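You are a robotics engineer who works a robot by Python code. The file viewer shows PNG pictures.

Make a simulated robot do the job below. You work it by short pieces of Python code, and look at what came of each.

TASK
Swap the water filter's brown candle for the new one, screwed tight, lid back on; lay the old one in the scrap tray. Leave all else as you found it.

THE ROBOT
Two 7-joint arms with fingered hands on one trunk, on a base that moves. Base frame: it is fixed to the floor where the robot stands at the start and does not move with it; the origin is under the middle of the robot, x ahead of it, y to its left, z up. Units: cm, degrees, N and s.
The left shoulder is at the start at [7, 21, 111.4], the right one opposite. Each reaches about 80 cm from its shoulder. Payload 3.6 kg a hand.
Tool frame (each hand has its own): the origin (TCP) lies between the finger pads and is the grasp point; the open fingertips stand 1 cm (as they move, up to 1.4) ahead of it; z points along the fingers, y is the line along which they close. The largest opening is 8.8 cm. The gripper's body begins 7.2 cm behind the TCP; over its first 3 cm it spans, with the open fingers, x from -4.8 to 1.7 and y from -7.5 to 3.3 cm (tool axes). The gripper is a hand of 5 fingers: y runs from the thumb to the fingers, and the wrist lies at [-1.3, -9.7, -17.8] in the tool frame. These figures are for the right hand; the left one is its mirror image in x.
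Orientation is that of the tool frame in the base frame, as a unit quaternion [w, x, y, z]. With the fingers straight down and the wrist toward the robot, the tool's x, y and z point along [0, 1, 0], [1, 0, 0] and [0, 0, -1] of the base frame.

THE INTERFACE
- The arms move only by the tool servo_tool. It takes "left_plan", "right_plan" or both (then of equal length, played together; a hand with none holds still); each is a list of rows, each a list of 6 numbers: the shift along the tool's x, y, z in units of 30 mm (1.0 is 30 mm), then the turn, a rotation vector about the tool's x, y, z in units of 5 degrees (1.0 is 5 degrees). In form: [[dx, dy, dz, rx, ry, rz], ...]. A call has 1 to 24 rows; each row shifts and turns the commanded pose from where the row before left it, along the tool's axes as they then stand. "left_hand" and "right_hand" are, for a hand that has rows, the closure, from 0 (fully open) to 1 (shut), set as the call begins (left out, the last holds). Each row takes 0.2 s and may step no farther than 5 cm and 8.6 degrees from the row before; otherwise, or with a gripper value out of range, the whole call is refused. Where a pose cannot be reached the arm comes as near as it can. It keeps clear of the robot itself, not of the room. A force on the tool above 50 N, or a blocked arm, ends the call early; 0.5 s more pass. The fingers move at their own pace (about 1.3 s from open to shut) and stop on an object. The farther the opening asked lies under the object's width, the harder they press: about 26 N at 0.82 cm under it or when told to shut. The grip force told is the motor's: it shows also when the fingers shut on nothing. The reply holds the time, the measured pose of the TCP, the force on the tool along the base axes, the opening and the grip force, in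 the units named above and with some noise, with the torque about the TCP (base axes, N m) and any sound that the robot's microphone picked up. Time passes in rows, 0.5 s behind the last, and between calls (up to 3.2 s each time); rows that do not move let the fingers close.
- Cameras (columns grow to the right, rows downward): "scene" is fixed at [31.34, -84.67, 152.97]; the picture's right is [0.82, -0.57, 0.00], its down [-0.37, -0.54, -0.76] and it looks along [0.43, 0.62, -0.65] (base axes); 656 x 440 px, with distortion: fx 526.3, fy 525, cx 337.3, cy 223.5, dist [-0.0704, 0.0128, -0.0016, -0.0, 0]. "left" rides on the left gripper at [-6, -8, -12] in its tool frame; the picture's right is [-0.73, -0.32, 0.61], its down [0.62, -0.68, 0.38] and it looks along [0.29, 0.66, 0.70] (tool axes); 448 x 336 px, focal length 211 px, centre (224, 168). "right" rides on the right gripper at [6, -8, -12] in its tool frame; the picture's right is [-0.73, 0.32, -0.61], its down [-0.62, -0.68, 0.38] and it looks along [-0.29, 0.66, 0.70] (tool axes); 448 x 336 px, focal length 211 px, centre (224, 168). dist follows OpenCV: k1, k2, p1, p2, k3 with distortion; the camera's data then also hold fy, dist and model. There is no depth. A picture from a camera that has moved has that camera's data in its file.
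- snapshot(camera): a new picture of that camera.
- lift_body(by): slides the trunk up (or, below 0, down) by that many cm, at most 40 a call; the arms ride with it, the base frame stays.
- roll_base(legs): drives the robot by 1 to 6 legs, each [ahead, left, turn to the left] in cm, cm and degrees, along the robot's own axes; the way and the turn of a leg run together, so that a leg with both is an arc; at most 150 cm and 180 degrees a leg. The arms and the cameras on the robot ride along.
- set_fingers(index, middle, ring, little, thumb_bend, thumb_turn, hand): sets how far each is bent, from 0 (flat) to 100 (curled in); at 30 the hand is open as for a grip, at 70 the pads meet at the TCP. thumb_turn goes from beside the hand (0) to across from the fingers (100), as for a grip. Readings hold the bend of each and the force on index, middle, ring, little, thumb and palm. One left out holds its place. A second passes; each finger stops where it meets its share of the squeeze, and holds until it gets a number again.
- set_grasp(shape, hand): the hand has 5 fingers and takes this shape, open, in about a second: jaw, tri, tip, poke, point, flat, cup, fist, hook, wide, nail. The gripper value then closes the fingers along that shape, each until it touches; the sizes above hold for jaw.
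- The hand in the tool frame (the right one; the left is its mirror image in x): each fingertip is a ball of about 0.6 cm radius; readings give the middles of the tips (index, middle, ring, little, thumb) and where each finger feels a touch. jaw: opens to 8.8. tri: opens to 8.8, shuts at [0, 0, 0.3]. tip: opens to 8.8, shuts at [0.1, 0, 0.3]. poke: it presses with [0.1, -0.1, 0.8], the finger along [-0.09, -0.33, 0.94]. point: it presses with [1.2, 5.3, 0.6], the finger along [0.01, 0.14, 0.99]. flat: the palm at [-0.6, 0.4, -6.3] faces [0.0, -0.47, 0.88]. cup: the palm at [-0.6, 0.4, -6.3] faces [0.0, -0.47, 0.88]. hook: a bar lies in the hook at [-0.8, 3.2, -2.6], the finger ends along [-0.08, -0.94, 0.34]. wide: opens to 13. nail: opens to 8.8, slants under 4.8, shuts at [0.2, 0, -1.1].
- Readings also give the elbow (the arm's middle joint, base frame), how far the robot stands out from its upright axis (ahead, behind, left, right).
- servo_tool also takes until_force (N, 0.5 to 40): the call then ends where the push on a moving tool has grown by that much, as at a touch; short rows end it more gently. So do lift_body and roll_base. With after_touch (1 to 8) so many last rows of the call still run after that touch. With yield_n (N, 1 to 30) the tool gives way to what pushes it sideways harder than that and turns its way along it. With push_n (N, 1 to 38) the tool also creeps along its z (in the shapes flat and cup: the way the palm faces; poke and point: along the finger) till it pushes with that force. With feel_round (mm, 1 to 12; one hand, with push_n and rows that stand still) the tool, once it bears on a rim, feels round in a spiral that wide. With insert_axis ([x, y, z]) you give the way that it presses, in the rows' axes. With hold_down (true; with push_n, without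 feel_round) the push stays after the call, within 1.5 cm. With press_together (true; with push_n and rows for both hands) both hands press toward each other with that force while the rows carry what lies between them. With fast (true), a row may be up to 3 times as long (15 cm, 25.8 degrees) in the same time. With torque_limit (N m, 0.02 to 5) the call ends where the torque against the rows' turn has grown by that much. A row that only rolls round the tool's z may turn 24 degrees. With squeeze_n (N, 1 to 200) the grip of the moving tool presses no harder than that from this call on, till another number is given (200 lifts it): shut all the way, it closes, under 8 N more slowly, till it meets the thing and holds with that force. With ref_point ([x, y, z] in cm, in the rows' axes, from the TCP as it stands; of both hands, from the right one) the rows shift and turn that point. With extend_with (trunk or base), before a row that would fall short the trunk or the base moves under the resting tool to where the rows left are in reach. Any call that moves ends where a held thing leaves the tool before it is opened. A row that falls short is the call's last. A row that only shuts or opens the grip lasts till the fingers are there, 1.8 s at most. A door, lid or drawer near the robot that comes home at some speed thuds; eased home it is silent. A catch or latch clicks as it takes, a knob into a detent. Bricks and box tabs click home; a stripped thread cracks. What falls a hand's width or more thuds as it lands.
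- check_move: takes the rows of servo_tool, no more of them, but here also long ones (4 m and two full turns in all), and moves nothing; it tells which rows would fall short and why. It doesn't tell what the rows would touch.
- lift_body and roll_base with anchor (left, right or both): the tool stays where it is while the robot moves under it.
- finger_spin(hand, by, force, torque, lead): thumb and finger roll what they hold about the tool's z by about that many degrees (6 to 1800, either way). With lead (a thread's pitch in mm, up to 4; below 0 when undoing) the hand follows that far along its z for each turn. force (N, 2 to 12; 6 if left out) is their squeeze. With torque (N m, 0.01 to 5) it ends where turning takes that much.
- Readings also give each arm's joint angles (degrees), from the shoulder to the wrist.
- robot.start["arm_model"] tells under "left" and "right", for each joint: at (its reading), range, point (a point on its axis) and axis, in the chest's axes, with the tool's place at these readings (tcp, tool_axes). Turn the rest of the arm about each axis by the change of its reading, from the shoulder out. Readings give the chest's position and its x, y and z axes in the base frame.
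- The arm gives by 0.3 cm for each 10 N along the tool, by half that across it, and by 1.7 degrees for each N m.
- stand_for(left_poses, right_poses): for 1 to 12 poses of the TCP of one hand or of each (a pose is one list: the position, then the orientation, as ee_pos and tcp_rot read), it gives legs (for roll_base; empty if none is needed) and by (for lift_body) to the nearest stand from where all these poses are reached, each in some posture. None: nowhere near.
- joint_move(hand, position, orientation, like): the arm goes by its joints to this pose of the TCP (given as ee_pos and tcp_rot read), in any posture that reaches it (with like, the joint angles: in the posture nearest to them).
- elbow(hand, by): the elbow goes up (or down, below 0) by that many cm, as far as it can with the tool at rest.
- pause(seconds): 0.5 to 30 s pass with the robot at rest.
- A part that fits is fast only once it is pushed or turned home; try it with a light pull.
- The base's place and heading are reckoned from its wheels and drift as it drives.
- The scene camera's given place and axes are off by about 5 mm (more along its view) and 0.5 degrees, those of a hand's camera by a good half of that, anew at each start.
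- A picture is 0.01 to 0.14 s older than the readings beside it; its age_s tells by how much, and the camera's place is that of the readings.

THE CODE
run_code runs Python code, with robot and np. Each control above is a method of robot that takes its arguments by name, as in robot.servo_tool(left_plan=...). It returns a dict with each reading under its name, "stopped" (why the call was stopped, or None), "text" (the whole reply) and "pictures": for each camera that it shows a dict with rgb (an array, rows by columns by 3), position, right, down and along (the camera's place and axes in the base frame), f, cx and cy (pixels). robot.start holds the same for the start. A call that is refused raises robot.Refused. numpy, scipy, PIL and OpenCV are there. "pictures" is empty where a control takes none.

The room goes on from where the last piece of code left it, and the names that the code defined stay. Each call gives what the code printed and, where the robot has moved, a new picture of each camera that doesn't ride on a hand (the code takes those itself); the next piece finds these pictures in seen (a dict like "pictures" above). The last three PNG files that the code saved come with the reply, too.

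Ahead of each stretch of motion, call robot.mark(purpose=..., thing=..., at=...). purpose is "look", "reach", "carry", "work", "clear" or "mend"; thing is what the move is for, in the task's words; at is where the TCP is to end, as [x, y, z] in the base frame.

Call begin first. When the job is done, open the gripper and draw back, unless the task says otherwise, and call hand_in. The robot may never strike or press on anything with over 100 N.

Request:
begin()

```text
The code runs in /workdir/runs/start0.
time: 0.0
left_ee_pos: [49.57, 23.07, 96.5]
left_tcp_rot: [-0.001, 0.708, 0.707, -0.001]
left_force: [-0.5, 0.6, -0.2]
left_moment: [0.02, -0.02, 0.01]
left_grip_width: 8.79
left_grasp_force: 0.1
left_shape: jaw
left_bend: [30.0, 30.0, 30.0, 30.0, 30.0, 97.0]
left_finger forces: [0.0, 0.0, 0.1, 0.0, 0.0, 0.0]
left_fingertips: [[-0.51, 4.88, 0.16], [0.93, 4.97, 0.3], [2.3, 4.98, -0.01], [3.6, 4.82, -1.61], [0.01, -5.01, 0.04]]
left_joint angles: [78.6, 64.3, -70.8, 124.7, 59.2, -80.9, 59.5]
left_elbow: [22.64, 47.5, 109.28]
right_ee_pos: [50.76, -25.55, 98.91]
right_tcp_rot: [0.0, 0.707, 0.707, -0.001]
right_force: [-0.4, -0.6, 0.1]
right_moment: [0.03, -0.02, -0.03]
right_grip_width: 8.74
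right_grasp_force: 0.0
right_shape: jaw
right_bend: [30.0, 30.0, 30.0, 30.0, 30.0, 97.0]
right_finger forces: [0.1, 0.0, 0.0, 0.1, 0.0, 0.0]
right_fingertips: [[0.49, 4.85, 0.2], [-0.88, 5.01, 0.22], [-2.28, 5.01, 0.03], [-3.61, 4.82, -1.59], [-0.05, -4.95, 0.13]]
right_joint angles: [79.8, 65.9, -67.6, 120.5, 63.4, -80.9, 53.1]
right_elbow: [22.03, -47.6, 109.79]
trunk travel left (down, up): [-65.0, 29.0]
robot x, y, heading: [-0.15, -0.15, -0.1]
stands out: [57.2, 26.7, 54.4, 55.1]
chest position: [0.21, 0.09, 111.47]
chest axes: [[1.0, 0.0, -0.0025], [0.0, 1.0, 0.0001], [0.0025, -0.0001, 1.0]]
at 0 s; pictures: scene
```

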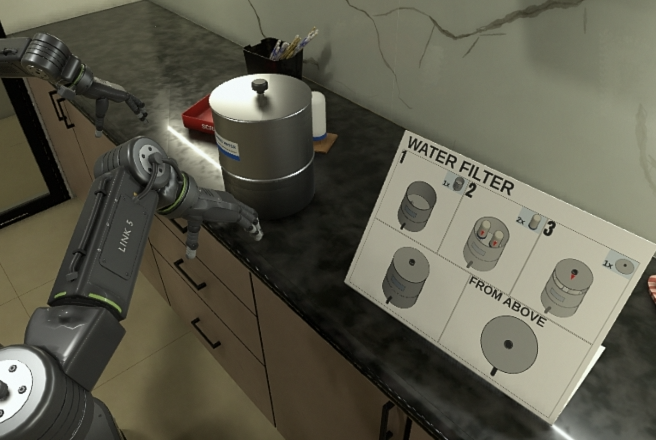

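```python
from PIL import Image
import cv2, json
print(robot.start.keys())
print(robot.start['arm_model'])
pics={}
for c in ['scene','left','right']:
    r=robot.snapshot(camera=c)
    p=r['pictures'][c]; pics[c]=p
    print(c,{k:v for k,v in p.items() if k!='rgb'})
    im=Image.fromarray(p['rgb']); s=2 
    im.resize((im.width*s,im.height*s),Image.LANCZOS).save(f'{c}.png')
```

```text
dict_keys(['stopped', 'text', 'time', 'left_ee_pos', 'left_tcp_rot', 'left_force', 'left_moment', 'left_grip_width', 'left_grasp_force', 'left_shape', 'left_bend', 'left_finger forces', 'left_fingertips', 'left_joint angles', 'left_elbow', 'right_ee_pos', 'right_tcp_rot', 'right_force', 'right_moment', 'right_grip_width', 'right_grasp_force', 'right_shape', 'right_bend', 'right_finger forces', 'right_fingertips', 'right_joint angles', 'right_elbow', 'trunk travel left (down, up)', 'robot x, y, heading', 'stands out', 'chest position', 'chest axes', 'pictures', 'arm_model'])
{'left': {'at': [78.64, 64.26, -70.83, 124.71, 59.21, -80.88, 59.46], 'range': [[-66.0, 170.0], [-23.0, 147.0], [-147.0, 147.0], [2.0, 144.0], [-164.0, 164.0], [-81.0, 81.0], [-172.0, 172.0]], 'point': [[6.72, 14.24, 0.03], [6.72, 21.04, 0.03], [10.64, 29.33, -0.75], [22.41, 47.48, -2.11], [29.54, 41.03, -0.4], [39.36, 24.19, 3.1], [42.68, 24.2, -1.28]], 'axis': [[0.0, -1.0, 0.0001], [0.1945, 0.0001, 0.9809], [-0.426, -0.9008, 0.0845], [0.1063, -0.1426, -0.984], [-0.496, 0.8501, -0.1768], [-0.6859, -0.5085, -0.5206], [-0.6044, -0.0004, 0.7967]], 'slides': [False, False, False, False, False, False, False], 'tcp': [49.1, 22.94, -14.65], 'tool_axes': [[-0.0006, 1.0, 0.0001], [1.0, 0.0006, 0.0033], [0.0033, 0.0001, -1.0]]}, 'right': {'at': [79.84, 65.89, -67.63, 120.52, 63.4, -80.86, 53.05], 'range': [[-66.0, 170.0], [-23.0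, 147.0], [-147.0, 147.0], [2.0, 144.0], [-164.0, 164.0], [-81.0, 81.0], [-172.0, 172.0]], 'point': [[6.72, -14.23, 0.03], [6.72, -21.02, 0.03], [10.43, -29.42, -0.62], [21.68, -47.92, -1.48], [29.31, -42.3, 0.84], [40.57, -26.67, 5.44], [43.9, -26.67, 1.06]], 'axis': [[0.0, -1.0, 0.0001], [-0.174, -0.0001, -0.9847], [0.4023, -0.9127, -0.071], [-0.1812, -0.1554, 0.9711], [0.5687, 0.789, 0.2324], [0.6363, -0.601, 0.4836], [0.605, -0.0002, -0.7962]], 'slides': [False, False, False, False, False, False, False], 'tcp': [50.33, -25.42, -12.3], 'tool_axes': [[0.0, 1.0, -0.0002], [1.0, 0.0, 0.004], [0.004, -0.0002, -1.0]]}}
scene {'position': array([ 31.34, -84.67, 152.97]), 'right': array([ 0.8229, -0.5682,  0.    ]), 'down': array([-0.3702, -0.536 , -0.7587]), 'along': array([ 0.4311,  0.6243, -0.6514]), 'f': 526.3, 'cx': 337.3, 'cy': 223.5, 'fy': 525.0, 'dist': array([-0.0704,  0.0128, -0.0016, -0.    ,  0.    ]), 'model': 'radial', 'age_s': 0.092}
left {'position': array([ 41.84,  16.83, 108.52]), 'right': array([-0.3233, -0.7255, -0.6075]), 'down': array([-0.6815,  0.6239, -0.3824]), 'along': array([ 0.6565,  0.2905, -0.6961]), 'f': 210.7, 'cx': 224.0, 'cy': 168.0, 'age_s': 0.046}
right {'position': array([ 42.94, -19.64, 110.8 ]), 'right': array([ 0.3229, -0.7262,  0.607 ]), 'down': array([-0.6813, -0.6235, -0.3835]), 'along': array([ 0.657 , -0.2897, -0.696 ]), 'f': 210.7, 'cx': 224.0, 'cy': 168.0, 'age_s': 0.025}
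at 0 s; pictures: scene.png, left.png, right.png
```

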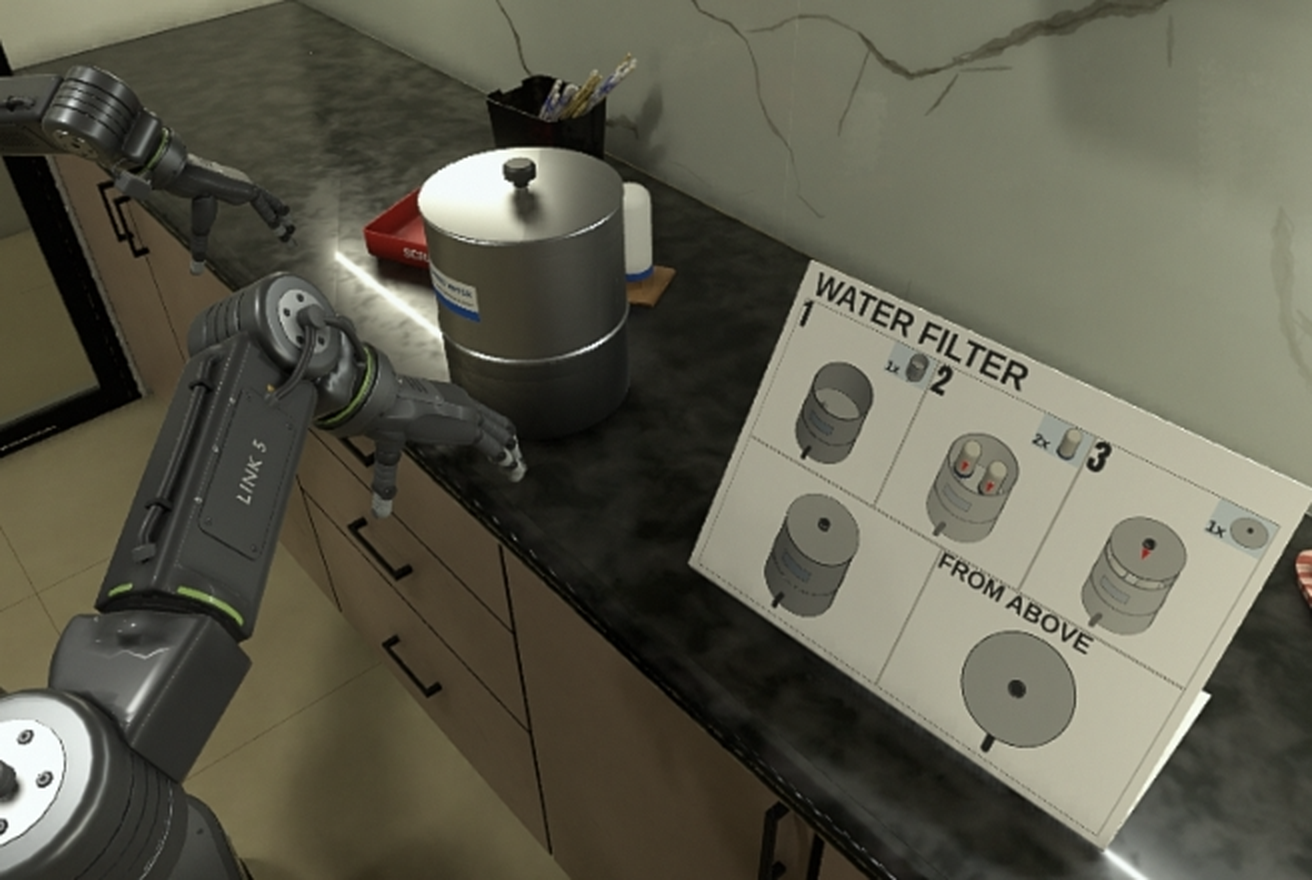

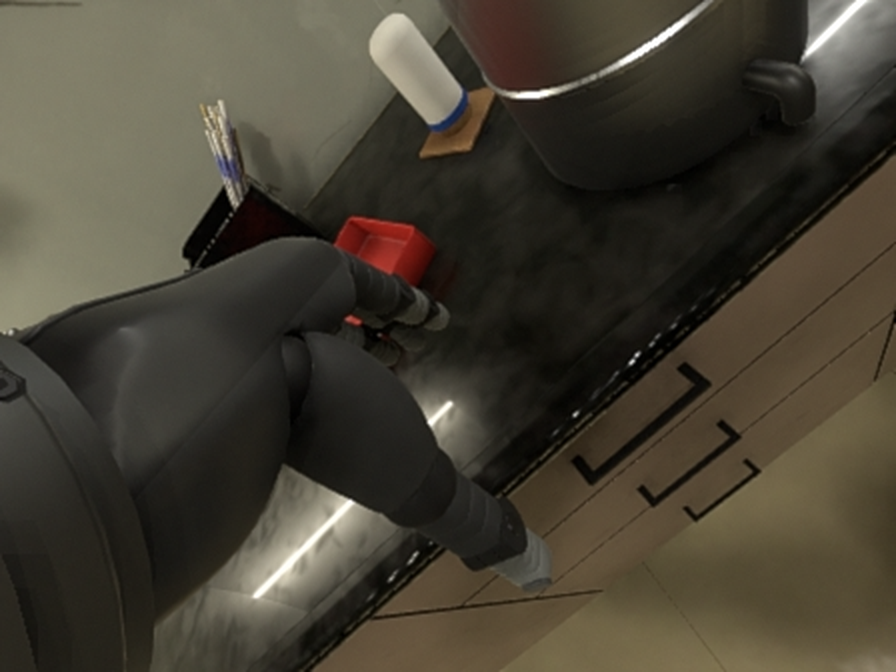

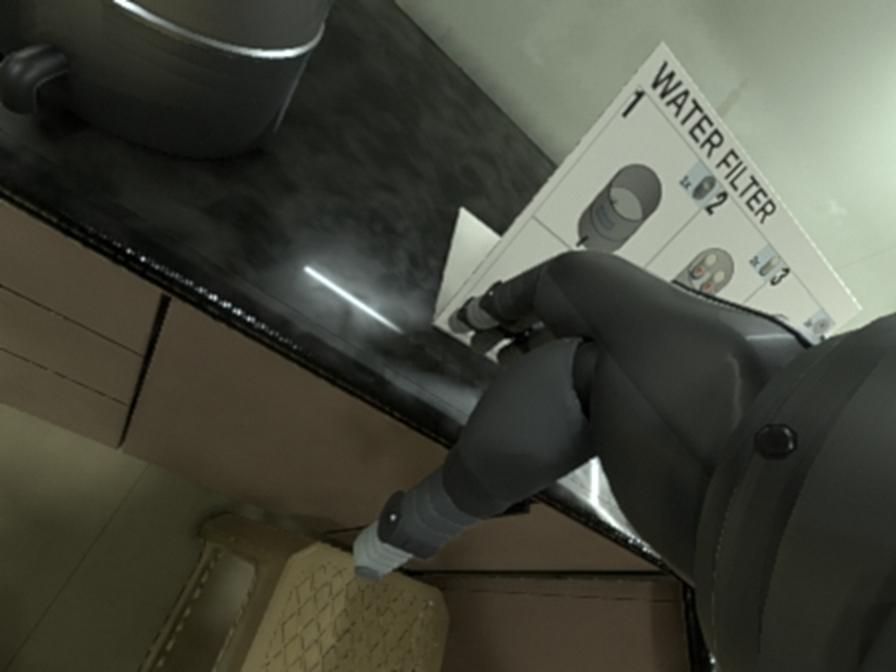

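```python
from scipy.spatial.transform import Rotation as Rot
def camK(p):
    return np.array([[p['f'],0,p['cx']],[0,p.get('fy',p['f']),p['cy']],[0,0,1.]]), np.array(p.get('dist',np.zeros(5)),float)
def camR(p): return np.array([p['right'],p['down'],p['along']],float)
def ray(p,u,v):
    K,d=camK(p)
    x=cv2.undistortPoints(np.array([[[u,v]]],float),K,d)[0,0]
    r=camR(p).T@np.array([x[0],x[1],1.]); return np.array(p['position'],float), r/np.linalg.norm(r)
def proj(p,X):
    K,d=camK(p); X=np.atleast_2d(np.array(X,float))
    Xc=(X-p['position'])@camR(p).T
    uv,_=cv2.projectPoints(Xc,np.zeros(3),np.zeros(3),K,d); return uv[:,0]
def onz(p,u,v,z):
    o,r=ray(p,u,v); return o+r*(z-o[2])/r[2]
def tri(*obs):
    A=np.zeros((3,3));b=np.zeros(3);rs=[]
    for p,u,v in obs:
        o,r=ray(p,u,v);M=np.eye(3)-np.outer(r,r);A+=M;b+=M@o;rs.append((o,M))
    X=np.linalg.solve(A,b); return X,[round(np.linalg.norm(M@(X-o)),2) for o,M in rs]
def crop(p,box,s,name,gamma=1.0,pts=None,grid=True):
    im=p['rgb'] if isinstance(p,dict) else p
    x0,y0,x1,y1=box
    a=(255*(im[y0:y1,x0:x1]/255.)**gamma).astype(np.uint8)
    a=cv2.resize(a,None,fx=s,fy=s,interpolation=cv2.INTER_CUBIC)
    if grid:
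        st=10 if s>=5 else 20
        for x in range((x0//st+1)*st,x1,st):
            X=int((x-x0+.5)*s); cv2.line(a,(X,0),(X,8),(255,255,0),1); cv2.putText(a,str(x),(X-12,20),0,0.38,(255,255,0),1)
        for y in range((y0//st+1)*st,y1,st):
            Y=int((y-y0+.5)*s); cv2.line(a,(0,Y),(8,Y),(255,255,0),1); cv2.putText(a,str(y),(10,Y+4),0,0.38,(255,255,0),1)
    if pts is not None:
        for u,v in pts:
            if abs(u)<5000 and abs(v)<5000: cv2.circle(a,(int((u-x0+.5)*s),int((v-y0+.5)*s)),1,(0,255,0),-1)
    Image.fromarray(a).save(name)
def avg(c,n=6):
    ps=[robot.snapshot(camera=c)['pictures'][c] for _ in range(n)]
    p=dict(ps[-1]); p['rgb']=np.mean([q['rgb'] for q in ps],0).astype(np.uint8)
    for k in ['position','right','down','along']: p[k]=np.mean([q[k] for q in ps],0)
    return p
S0=avg('scene');L0=avg('left');R0=avg('right')
crop(S0,(170,20,350,230),5,'a.png',0.7)
crop(S0,(340,120,656,430),4,'b.png',1,grid=False)
crop(L0,(150,0,448,170),4,'c.png',0.6)
```

```text
at 0 s; pictures: a.png, b.png, c.png
```

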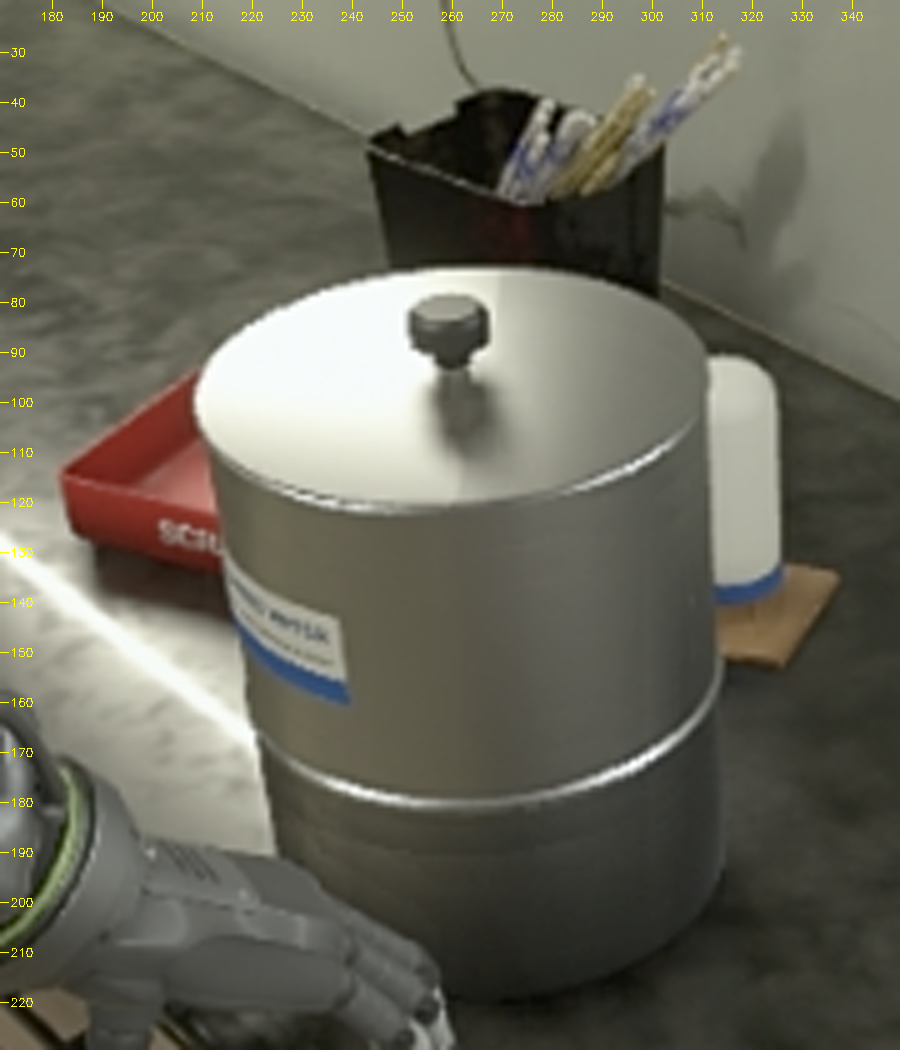

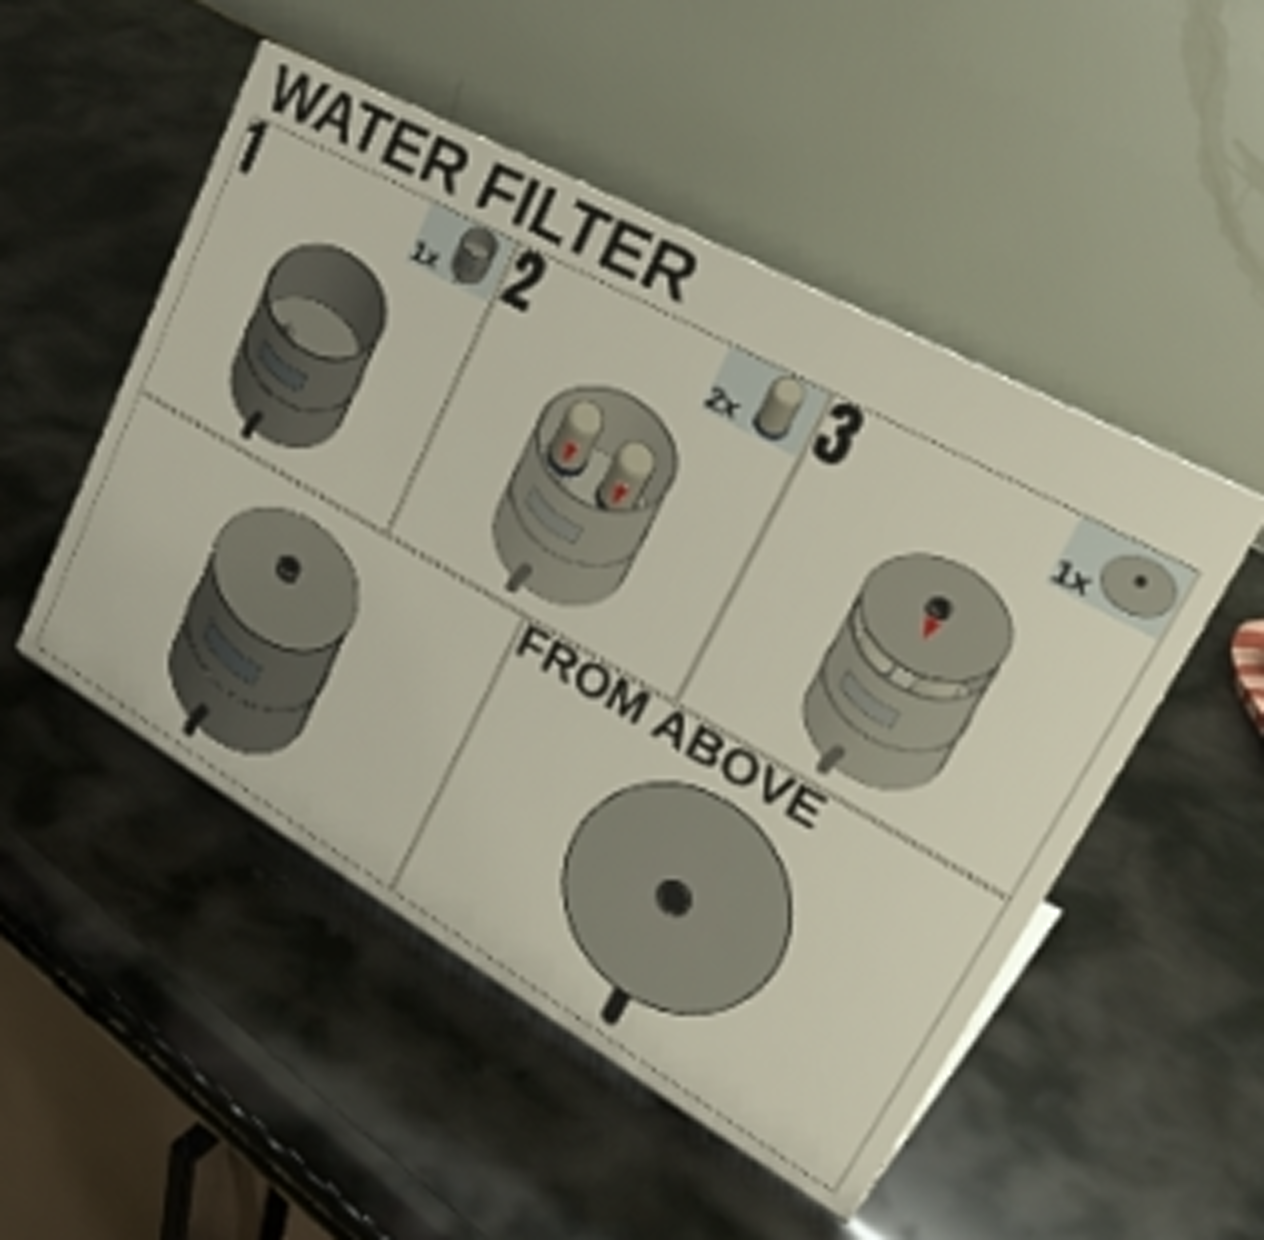

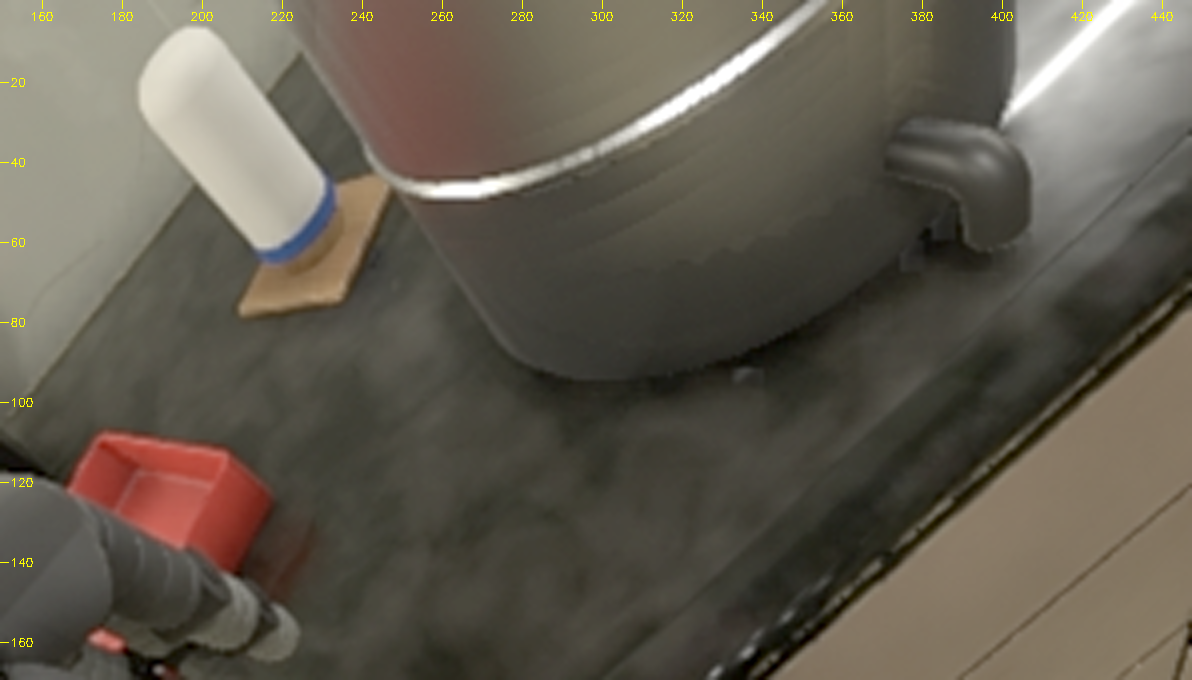

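```python
from scipy.optimize import least_squares
def C(box0,s,pts): return [(box0[0]+X/s-.5,box0[1]+Y/s-.5) for X,Y in pts]
ringS=C((170,20),5,[(262,742),(300,771),(350,791),(440,805),(520,802),(600,781),(660,752),(700,718),(720,680)])
ringL=C((150,0),4,[(372,160),(400,183),(450,190),(520,181),(600,153),(680,105),(760,45),(810,5)])
ringR=C((0,0),2,[(120,3),(170,30),(220,47),(270,54),(310,45),(322,30)])
def circ(c,r,z,n=720):
    t=np.linspace(0,2*np.pi,n); return np.c_[c[0]+r*np.cos(t),c[1]+r*np.sin(t),np.full(n,z)]
def cres(p,pts,c,r,z):
    out=[]
    for u,v in pts:
        X=onz(p,u,v,z); d=X[:2]-c; Y=np.r_[c+d/np.linalg.norm(d)*r,z]
        t=np.arctan2(d[1],d[0])+np.linspace(-.5,.5,201)
        uv=proj(p,np.c_[c[0]+r*np.cos(t),c[1]+r*np.sin(t),np.full(201,z)])
        i=np.argmin(np.linalg.norm(uv-[u,v],axis=1)); i=min(max(i,1),199)
        tg=uv[i+1]-uv[i-1]; tg/=np.linalg.norm(tg)
        e=np.array([u,v])-uv[i]; out.append(tg[0]*e[1]-tg[1]*e[0])
    return out
f=least_squares(lambda x: cres(S0,ringS,x[:2],x[2],x[3])+cres(L0,ringL,x[:2],x[2],x[3])+cres(R0,ringR,x[:2],x[2],x[3]),[68,-2,11,95])
print(f.x,np.round(f.fun,1))
topS=C((170,20),5,[(197,400),(215,350),(280,305),(360,278),(480,266),(580,276),(660,310),(705,365),(700,420),(650,462),(560,497),(440,511),(340,505),(260,480),(210,440)])
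for z in [105,107,108,109,110,111,112]:
    g=least_squares(lambda x: cres(S0,topS,x[:2],x[2],z),[68,-2,11]); print(z,g.x,np.std(g.fun))
print('candle top',tri((S0,*C((170,20),5,[(724,362)])[0]),(L0,*C((150,0),4,[(170,52)])[0])))
print('stand corner',tri((S0,*C((170,20),5,[(782,665)])[0]),(L0,*C((150,0),4,[(392,187)])[0])))
print('board corner',tri((S0,*C((340,120),4,[(263,40)])[0]),(R0,*C((0,0),2,[(663,43)])[0])))
print('board corner low',tri((S0,*C((340,120),4,[(17,650)])[0]),(R0,*C((0,0),2,[(433,322)])[0])))
print('tap',tri((L0,*C((150,0),4,[(997,235)])[0]),(R0,*C((0,0),2,[(18,103)])[0])))
```

```text
[72.73845944  1.62758902 10.24331888 92.1923215 ] [ 1.6  1.7  1.7  1.6  1.8  1.3  1.   0.6 -0.3  2.2  1.3 -0.1 -0.3 -0.3
 -2.  -3.7 -4.2  2.1  2.7  1.7  0.1 -1.9 -3.2]
105 [72.6361455   1.74235066 10.19224006] 0.7805315764720213
107 [70.91439669 -1.86041555  9.76729782] 0.7805315846413321
108 [70.05352229 -3.6617989   9.55482669] 0.7805315901801814
109 [69.19264781 -5.46318231  9.34235553] 0.7805315897506995
110 [68.33177347 -7.26456519  9.12988443] 0.7805315853765498
111 [67.47089929 -9.06594789  8.91741334] 0.7805315723602766
112 [ 66.61002465 -10.86733132   8.70494217] 0.7805315758555544
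candle top (array([92.94868827, 14.28753458, 94.88058478]), [np.float64(0.04), np.float64(0.04)])
stand corner (array([92.7222707 ,  9.10011692, 80.84548831]), [np.float64(0.41), np.float64(0.41)])
board corner (array([ 85.28501396, -26.9149387 , 106.91411527]), [np.float64(0.05), np.float64(0.05)])
board corner low (array([ 70.85566917, -29.83312283,  80.89784918]), [np.float64(0.34), np.float64(0.34)])
tap (array([60.80064925,  0.56852332, 82.91902157]), [np.float64(0.04), np.float64(0.04)])
at 0 s; pictures: none, as the robot has not moved
```

```python
# silhouettes of the tank
def sil_res(p,pts,c,r):
    out=[]
    for u,v in pts:
        o,d=ray(p,u,v); d2=d[:2]/np.linalg.norm(d[:2]); w=np.array(c)-o[:2]
        out.append(abs(d2[0]*w[1]-d2[1]*w[0])-r)
    return out
silS=C((170,20),5,[(212,470),(232,600),(246,680),(270,800),(711,420),(716,520),(721,620),(724,760),(725,840)])
silL=C((150,0),4,[(290,15),(330,80),(362,135),(430,235),(490,335),(1016,15),(1014,70)])
silR=C((0,0),2,[(333,5),(300,80),(283,115)])
g=least_squares(lambda x: sil_res(S0,silS,x[:2],x[2])+sil_res(L0,silL,x[:2],x[2])+sil_res(R0,silR,x[:2],x[2]),[72.7,1.6,10]); print(g.x,np.round(g.fun,2))
for nm,pt in [('knobtop',(449,310)),('knob skirt',(449,335)),('stem base',(455,372))]:
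    u,v=C((170,20),5,[pt])[0]; o,d=ray(S0,u,v); t=((g.x[:2]-o[:2])@d[:2])/(d[:2]@d[:2]); print(nm,o+t*d,t)
for uv in [(150,219),(245,265),(330,350),(420,430)]: print('edge S',onz(S0,*uv,80))
for uv in [(150,326),(260,238),(440,72)]: print('edge L',onz(L0,*uv,80))
for uv in [(5,92),(100,146),(210,212)]: print('edge R',onz(R0,*uv,80))
print('wall',onz(S0,305,77,80),onz(S0,400,128,80))
for z in [83,84,85]:
    print('tray',z,[np.round(onz(L0,*q,z),1) for q in C((150,0),4,[(102,434),(226,450),(88,640)])],[np.round(onz(S0,*q,z),1) for q in C((170,20),5,[(60,472),(195,372),(215,514)])])
print('tray bot',onz(L0,*C((150,0),4,[(272,497)])[0],80),onz(S0,*C((170,20),5,[(75,530)])[0],80))
print('holder',tri((S0,*C((170,20),5,[(723,35)])[0]),(L0,*C((0,0),2,[(220,102)])[0])))
crop(R0,(0,0,300,200),4,'a.png',0.55)
crop(L0,(70,30,260,220),6,'b.png',0.7)
crop(S0,(235,65,285,115),16,'c.png',0.8)
```

```text
[72.96370907  2.01952655  9.94770636] [ 0.11  0.19  0.18  0.03 -0.06  0.01  0.08  0.   -0.08 -0.23 -0.15 -0.02
 -0.05  0.19 -0.28 -0.35  0.16  0.19  0.09]
knobtop [ 72.8556499    2.07124527 107.79837952] 106.24532043634098
knob skirt [ 72.76871695   2.11261286 106.75173142] 106.6943711418164
stem base [ 72.84911091   2.07436432 105.15896067] 107.39407111627438
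edge S [47.03800828  9.55099676 80.        ]
edge S [ 57.6941305  -14.76402038  80.        ]
edge S [ 60.16858582 -40.77624582  80.        ]
edge S [ 63.03303946 -60.21392058  80.        ]
edge L [51.43947326 54.38082869 80.        ]
edge L [53.37332655 28.33158027 80.        ]
edge L [57.67593549 -1.5458083  80.        ]
edge R [57.63608736 -1.7597444  80.        ]
edge R [ 59.2979706  -13.47561831  80.        ]
edge R [ 61.54901969 -33.66084937  80.        ]
wall [111.85109283  49.967069    80.        ] [116.23289507   8.36500149  80.        ]
tray 83 [array([94.8, 32.9, 83. ]), array([82.5, 25.6, 83. ]), array([78.7, 38.3, 83. ])] [array([68.8, 44.3, 83. ]), array([79.7, 51. , 83. ]), array([73.9, 35.1, 83. ])]
tray 84 [array([92.7, 32.3, 84. ]), array([80.9, 25.3, 84. ]), array([77.3, 37.5, 84. ])] [array([68.3, 42.5, 84. ]), array([79.1, 49.1, 84. ]), array([73.3, 33.4, 84. ])]
tray 85 [array([90.7, 31.7, 85. ]), array([79.3, 24.9, 85. ]), array([75.8, 36.7, 85. ])] [array([67.7, 40.6, 85. ]), array([78.4, 47.2, 85. ]), array([72.6, 31.7, 85. ])]
tray bot [80.51308669 25.51681945 80.        ] [68.61199141 43.1478417  80.        ]
holder (array([106.6210621 ,  35.10090264, 101.00553491]), [np.float64(0.7), np.float64(0.7)])
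at 0 s; pictures: a.png, b.png, c.png
```

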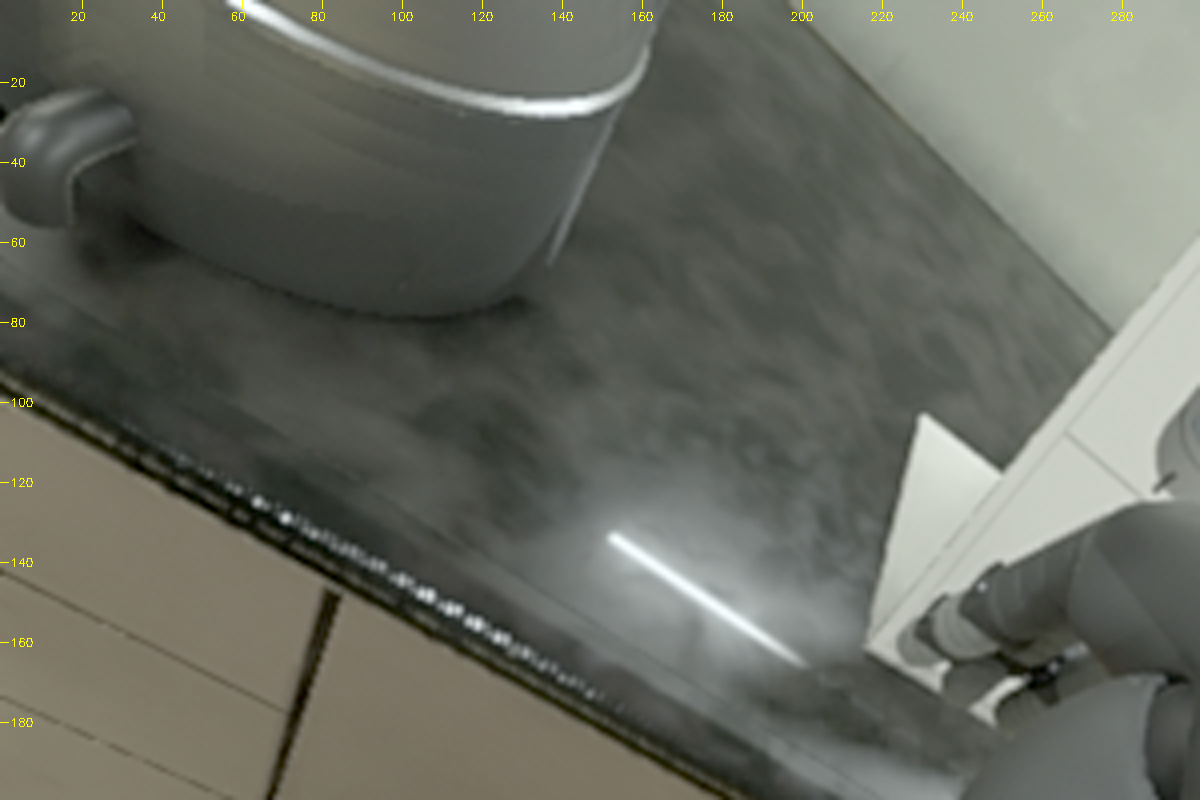

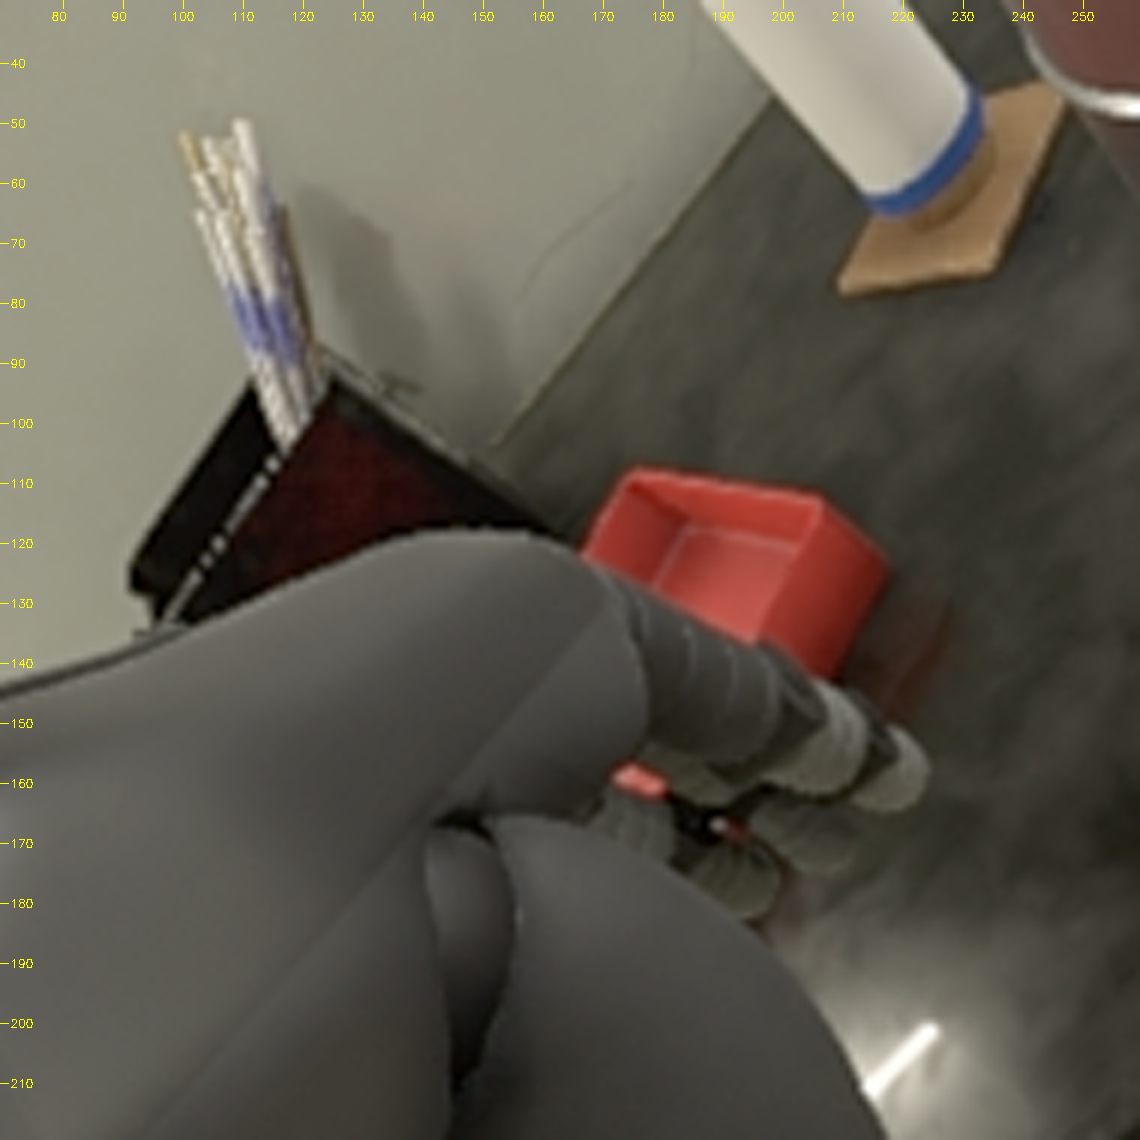

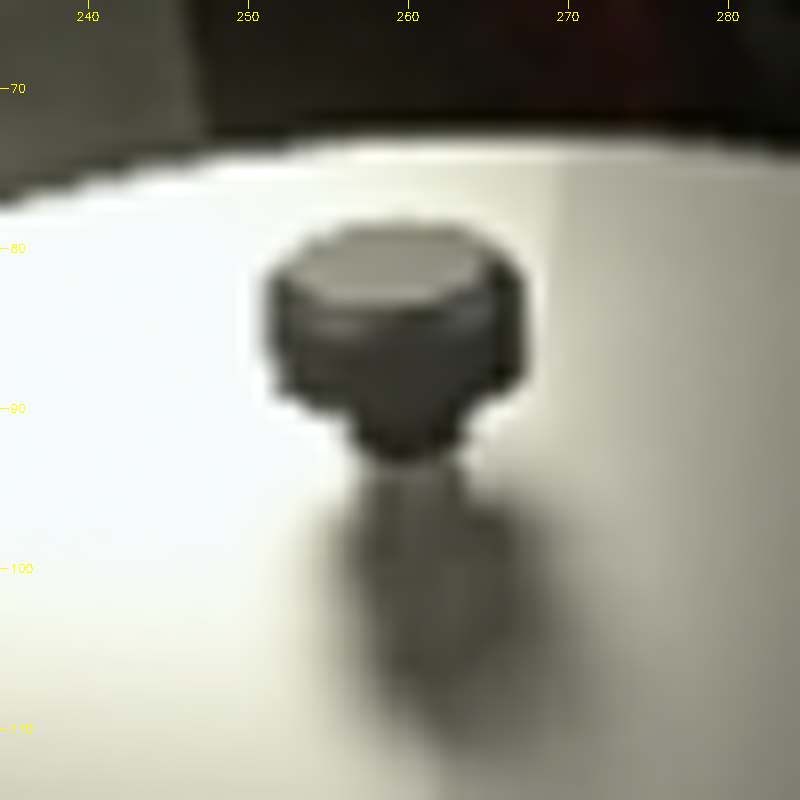

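```python
AM=robot.start['arm_model']
def fk(side,q):
    m=AM[side]; R=np.eye(3); t=np.zeros(3); P=[];A=[]
    for i in range(7):
        a=np.array(m['axis'][i]);p=np.array(m['point'][i])
        P.append(R@p+t);A.append(R@a)
        Ri=Rot.from_rotvec(a/np.linalg.norm(a)*np.radians(q[i]-m['at'][i])).as_matrix()
        t=t+R@(p-Ri@p); R=R@Ri
    return R@np.array(m['tcp'])+t, R@np.array(m['tool_axes']).T, np.array(P), np.array(A)
def ik(side,pos,Rt,q0,it=60):
    m=AM[side]; lo,hi=np.array(m['range']).T; q=np.array(q0,float)
    for k in range(it):
        p,R,P,A=fk(side,q)
        e=np.r_[pos-p,20*Rot.from_matrix(Rt@R.T).as_rotvec()]
        if np.linalg.norm(e)<0.02: break
        J=np.vstack([np.cross(A,p-P).T,20*A.T])
        free=np.ones(7,bool)
        for _ in range(3):
            Jf=J*free
            dq=np.degrees(Jf.T@np.linalg.solve(Jf@Jf.T+1.0*np.eye(6),e))
            bad=((q+dq>hi-1)&(dq>0)&(q>=hi-1.01))|((q+dq<lo+1)&(dq<0)&(q<=lo+1.01))
            if not (bad&free).any(): break
            free&=~bad
        dq*=min(1,15/max(1e-9,abs(dq).max()))
        q=np.clip(q+dq,lo+1,hi-1)
    return q,np.linalg.norm(e)
Rdown=np.array([[0,1,0],[1,0,0],[0,0,-1.]]).T
def Rz(a): return Rot.from_euler('z',a,degrees=True).as_matrix()
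def Ry(a): return Rot.from_euler('y',a,degrees=True).as_matrix()
def Rx(a): return Rot.from_euler('x',a,degrees=True).as_matrix()
def yawrange(side,rel):
    out=[]
    for sg in (-1,1):
        q,e=ik(side,rel,Rz(-20 if side=='left' else 20)@Rdown,AM[side]['at'])
        if e>0.2: return None
        y=-20 if side=='left' else 20
        while abs(y)<200:
            q2,e=ik(side,rel,Rz(y+sg*10)@Rdown,q,25)
            if e>0.2:break
            y+=sg*10;q=q2
        out.append(y)
    return out
for dz in [-10,-20,-30,-38]:
    for dx in [42,48,54,60,66,70]:
        print(dz,dx,[yawrange('left',np.array([dx,dy,dz])) for dy in [0,10,20]])
for z in [0,20,30,40]:
    print(z,'base?',onz(S0,95,395,z),onz(S0,125,438,z),'stool',onz(R0,160,272,z),onz(R0,222,297,z),onz(R0,102,262,z))
crop(S0,(0,300,220,440),5,'a.png',0.5)
```

```text
-10 42 [[-150, 80], [-140, 90], [-130, 80]]
-10 48 [[-130, 70], [-130, 80], [-120, 80]]
-10 54 [[-120, 60], [-110, 70], [-110, 70]]
-10 60 [[-100, 50], [-100, 60], [-90, 70]]
-10 66 [[-70, 40], [-80, 60], [-70, 70]]
-10 70 [[-50, 30], [-60, 50], [-50, 60]]
-20 42 [[-170, 100], [-180, 110], [-160, 100]]
-20 48 [[-150, 90], [-150, 100], [-140, 90]]
-20 54 [[-130, 70], [-130, 80], [-120, 90]]
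-20 60 [[-110, 60], [-110, 70], [-100, 80]]
-20 66 [[-80, 50], [-80, 70], [-80, 80]]
-20 70 [[-50, 30], [-60, 50], [-60, 70]]
-30 42 [[-200, 90], [-200, 80], [-200, 80]]
-30 48 [[-160, 90], [-170, 110], [-160, 110]]
-30 54 [[-130, 80], [-140, 90], [-130, 100]]
-30 60 [[-110, 70], [-110, 80], [-100, 90]]
-30 66 [[-70, 50], [-80, 70], [-70, 80]]
-30 70 [[-40, 20], [-50, 50], [-50, 60]]
-38 42 [[-200, 80], [-200, 70], [-200, 70]]
-38 48 [[-160, 90], [-180, 110], [-180, 110]]
-38 54 [[-130, 80], [-130, 100], [-130, 110]]
-38 60 [[-90, 60], [-100, 80], [-100, 100]]
-38 66 [[-60, 30], [-60, 60], [-60, 70]]
-38 70 [None, [-40, 30], [-30, 50]]
0 base? [17.70023782 35.69998644  0.        ] [21.19542972 15.43541989  0.        ] stool [ 66.00125978 -58.67773947   0.        ] [ 70.95624424 -98.25896691   0.        ] [ 58.04154274 -33.04059253   0.        ]
20 base? [19.48356294 19.96226186 20.        ] [22.5217774   2.34717776 20.        ] stool [ 61.83857751 -51.6312161   20.        ] [ 65.89916044 -84.06781765  20.        ] [ 55.3156325  -30.62171301  20.        ]
30 base? [20.3752255  12.09339957 30.        ] [23.18495125 -4.1969433  30.        ] stool [ 59.75723637 -48.10795442  30.        ] [ 63.37061854 -76.97224302  30.        ] [ 53.95267738 -29.41227325  30.        ]
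40 base? [21.26688806  4.22453728 40.        ] [ 23.84812509 -10.74106436  40.        ] stool [ 57.67589524 -44.58469273  40.        ] [ 60.84207665 -69.87666839  40.        ] [ 52.58972226 -28.20283349  40.        ]
at 0 s; pictures: a.png
```

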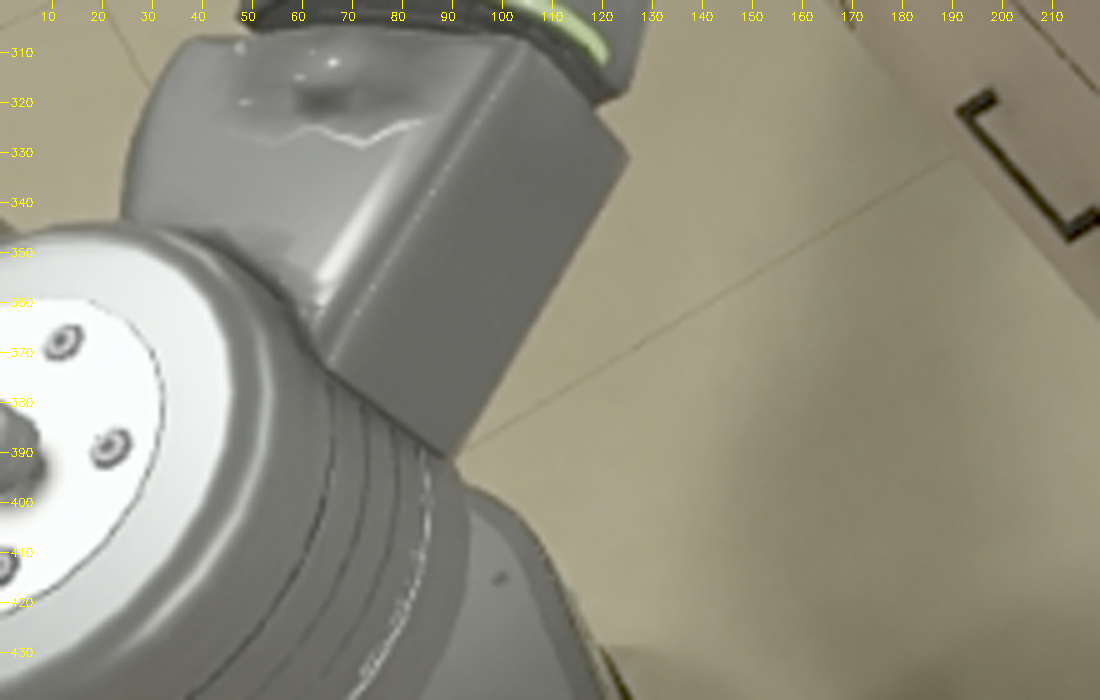

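```python
crop(R0,(0,190,260,336),4,'a.png',0.6)
for uv in [(102,262),(100,275),(72,334),(122,334)]: print(uv,[np.round(onz(R0,*uv,z),1) for z in (0,22)])
print('cabinet foot',onz(R0,60,222,0),onz(R0,2,202,0), onz(L0,302,297,0), onz(L0,440,190,0))
def rel(X,b,Z):
    return Rz(-b[2])@(np.array(X,float)-[b[0]+.2,b[1],Z])
for b in [(23,1,3),(24,2,6.6),(23,1,0)]:
  for Z in [116,120,124]:
    print(b,Z,'candL',yawrange('left',rel([72.4,6.5,102],b,Z)),'candR',yawrange('left',rel([73.5,-2.5,102],b,Z)),'up',yawrange('left',rel([73.5,-2.5,119],b,Z)),'new',yawrange('left',rel([93,14.3,92.5],b,Z)),'knob',yawrange('right',rel([73,2,114],b,Z)),'park',yawrange('right',rel([89,-14,83],b,Z)))
```

```text
(102, 262) [array([ 58., -33.,   0.]), array([ 55. , -30.4,  22. ])]
(100, 275) [array([ 53.7, -35.5,   0. ]), array([ 51.5, -32.4,  22. ])]
(72, 334) [array([ 34.2, -39.5,   0. ]), array([ 36. , -35.5,  22. ])]
(122, 334) [array([ 39.8, -56.5,   0. ]), array([ 40.5, -49.2,  22. ])]
cabinet foot [63.15024128 -9.51579998  0.        ] [59.34018761 10.07985207  0.        ] [53.07339082 54.77563633  0.        ] [ 62.11824887 -14.16568647   0.        ]
(23, 1, 3) 116 candL [-140, 80] candR [-130, 60] up [-110, 40] new [-60, 50] knob [-60, 120] park [-80, 80]
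(23, 1, 3) 120 candL [-140, 80] candR [-140, 60] up [-110, 50] new [-50, 50] knob [-70, 120] park [-80, 70]
(23, 1, 3) 124 candL [-150, 90] candR [-140, 60] up [-120, 50] new [-50, 40] knob [-70, 130] park [-70, 60]
(24, 2, 6.6) 116 candL [-140, 80] candR [-130, 40] up [-110, 30] new [-60, 40] knob [-70, 120] park [-90, 90]
(24, 2, 6.6) 120 candL [-140, 80] candR [-140, 40] up [-120, 40] new [-50, 40] knob [-70, 120] park [-90, 80]
(24, 2, 6.6) 124 candL [-150, 80] candR [-140, 40] up [-120, 40] new [-50, 30] knob [-80, 130] park [-90, 70]
(23, 1, 0) 116 candL [-140, 80] candR [-130, 60] up [-110, 50] new [-60, 60] knob [-60, 120] park [-80, 70]
(23, 1, 0) 120 candL [-140, 90] candR [-140, 70] up [-110, 50] new [-60, 60] knob [-60, 120] park [-70, 70]
(23, 1, 0) 124 candL [-150, 90] candR [-140, 70] up [-120, 60] new [-50, 50] knob [-70, 130] park [-60, 60]
at 0 s; pictures: a.png
```

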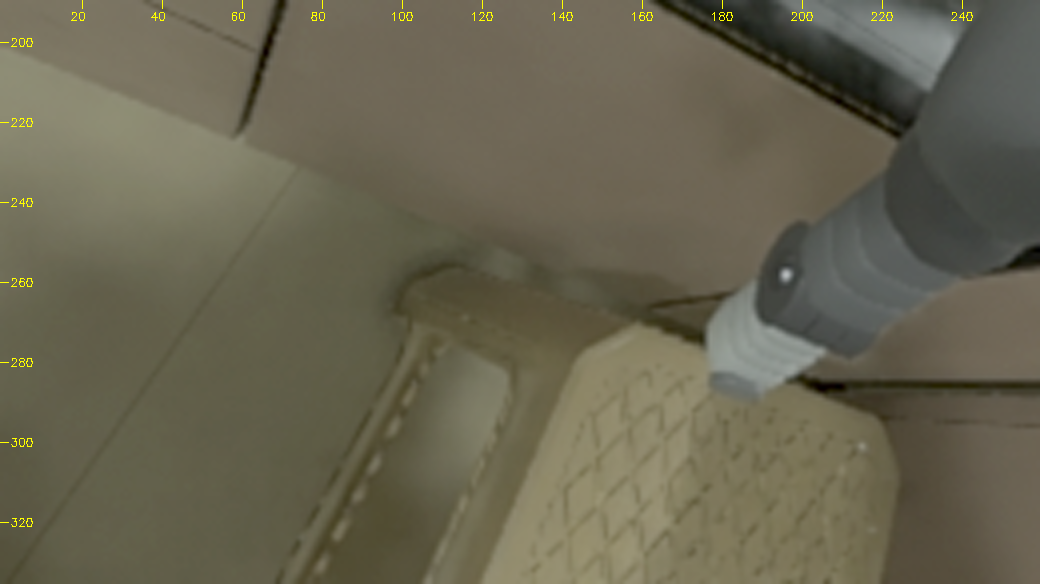

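```python
from scipy.interpolate import PchipInterpolator, CubicSpline
from scipy.spatial.transform import Slerp
ST={'r':robot.start}
def keep(r):
    ST['r']=r; return r
def q2R(q): return Rot.from_quat([q[1],q[2],q[3],q[0]]).as_matrix()
def R2q(R):
    x,y,z,w=Rot.from_matrix(R).as_quat(); return [w,x,y,z]
def pose(side,r=None):
    r=r or ST['r']; return np.array(r[side+'_ee_pos'],float), q2R(r[side+'_tcp_rot'])
def D(yaw): return Rz(yaw)@Rdown
def yawtilt(R):
    return round(np.degrees(np.arctan2(R[1,1],R[0,1])),1), np.round(np.degrees(R[:2,2]),1)
def rows_from(ps,Rs):
    rows=[]
    for i in range(1,len(ps)):
        d=Rs[i-1].T@(ps[i]-ps[i-1])/3; rv=np.degrees(Rot.from_matrix(Rs[i-1].T@Rs[i]).as_rotvec())/5
        rows.append([float(x) for x in np.r_[d,rv]])
    return rows
def path(start,wps,n=None,step=3.0,ang=6.5,rnd=3.0):
    """rounded polyline through wps [(p,R)], eased"""
    P=[np.array(start[0],float)]+[np.array(w[0],float) for w in wps]; Rs=[start[1]]+[w[1] for w in wps]
    L=[max(np.linalg.norm(P[i+1]-P[i]),np.degrees(Rot.from_matrix(Rs[i].T@Rs[i+1]).magnitude())*step/ang,1e-3) for i in range(len(wps))]
    s=np.r_[0,np.cumsum(L)]; P=np.array(P); sl=Slerp(s,Rot.from_matrix(Rs))
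    if n is None: n=min(24,max(2,int(np.ceil(s[-1]/step))+2))
    w=np.ones(n)
    if n>=5: w[0]=.45;w[1]=.85;w[-1]=.3;w[-2]=.7
    u=np.r_[0,np.cumsum(w)]/w.sum()*s[-1]; u[-1]=s[-1]
    ps=[]
    for x in u:
        h=min(rnd,x,s[-1]-x); xs=np.linspace(x-h,x+h,11)
        ps.append([np.interp(xs,s,P[:,k]).mean() for k in range(3)])
    return np.array(ps), list(sl(np.clip(u,0,s[-1])).as_matrix())
def plan(side,wps,start=None,**k): return rows_from(*path(start or pose(side),wps,**k))
def show(r=None,sides=('left','right')):
    r=r or ST['r']; print('t',r.get('time'),'stopped:',r.get('stopped'),'base',r.get('robot x, y, heading'),'chest',r.get('chest position'))
    for s in sides:
        if s+'_ee_pos' not in r: continue
        p,R=pose(s,r); print(' ',s,p,yawtilt(R),'F',r[s+'_force'],'M',r[s+'_moment'],'w',r[s+'_grip_width'],'gf',r[s+'_grasp_force'],'ff',r[s+'_finger forces'],'q',r[s+'_joint angles'],'elb',r[s+'_elbow'])
    known=('left_','right_','time','trunk travel','robot x','stands out','chest ')
    for l in r['text'].split('\n'):
        if l.strip() and not l.startswith(known): print('  >>',l)
def servo(**k):
    r=keep(robot.servo_tool(**k)); return r
robot.mark(purpose='reach',thing='lid knob of the water filter',at=[71.5,0,114])
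keep(robot.lift_body(by=9)); show()
rp=plan('right',[([49,-1,114],D(20))],n=10); lp=plan('left',[([44,20,115],D(-30))],n=10)
print(robot.check_move(left_plan=lp,right_plan=rp)['text'])
```

```text
t 1.6 stopped: None base [-0.15, -0.15, -0.1] chest [0.21, -0.04, 120.1]
  left [ 49.62  23.07 105.37] (np.float64(0.0), array([-0.2,  0. ])) F [-0.1, -0.2, -0.4] M [0.0, 0.02, 0.0] w 8.79 gf 0.1 ff [0.0, 0.1, 0.0, 0.0, 0.0, 0.1] q [79.1, 64.2, -71.1, 124.7, 59.5, -81.0, 59.5] elb [22.77, 47.23, 118.56]
  right [ 50.82 -25.4  107.84] (np.float64(-0.0), array([-0.1, -0.1])) F [-0.6, -1.3, 0.0] M [0.01, -0.01, 0.02] w 8.74 gf 0.1 ff [0.1, 0.0, 0.1, 0.0, 0.0, 0.0] q [80.5, 65.9, -68.1, 120.5, 63.7, -80.9, 53.1] elb [21.64, -47.85, 118.92]
every row is in reach
left fingertips at the last pose, as now bent (base frame): [[47.8, 17.0, 115.0], [48.6, 18.1, 114.9], [49.3, 19.4, 115.2], [49.8, 20.6, 116.8], [39.5, 22.4, 115.1]]
right fingertips at the last pose, as now bent (base frame): [[53.3, 1.1, 113.9], [53.9, -0.2, 113.8], [54.4, -1.5, 114.1], [54.6, -2.8, 115.7], [44.2, -2.7, 114.0]]
at 2 s; pictures: scene
```

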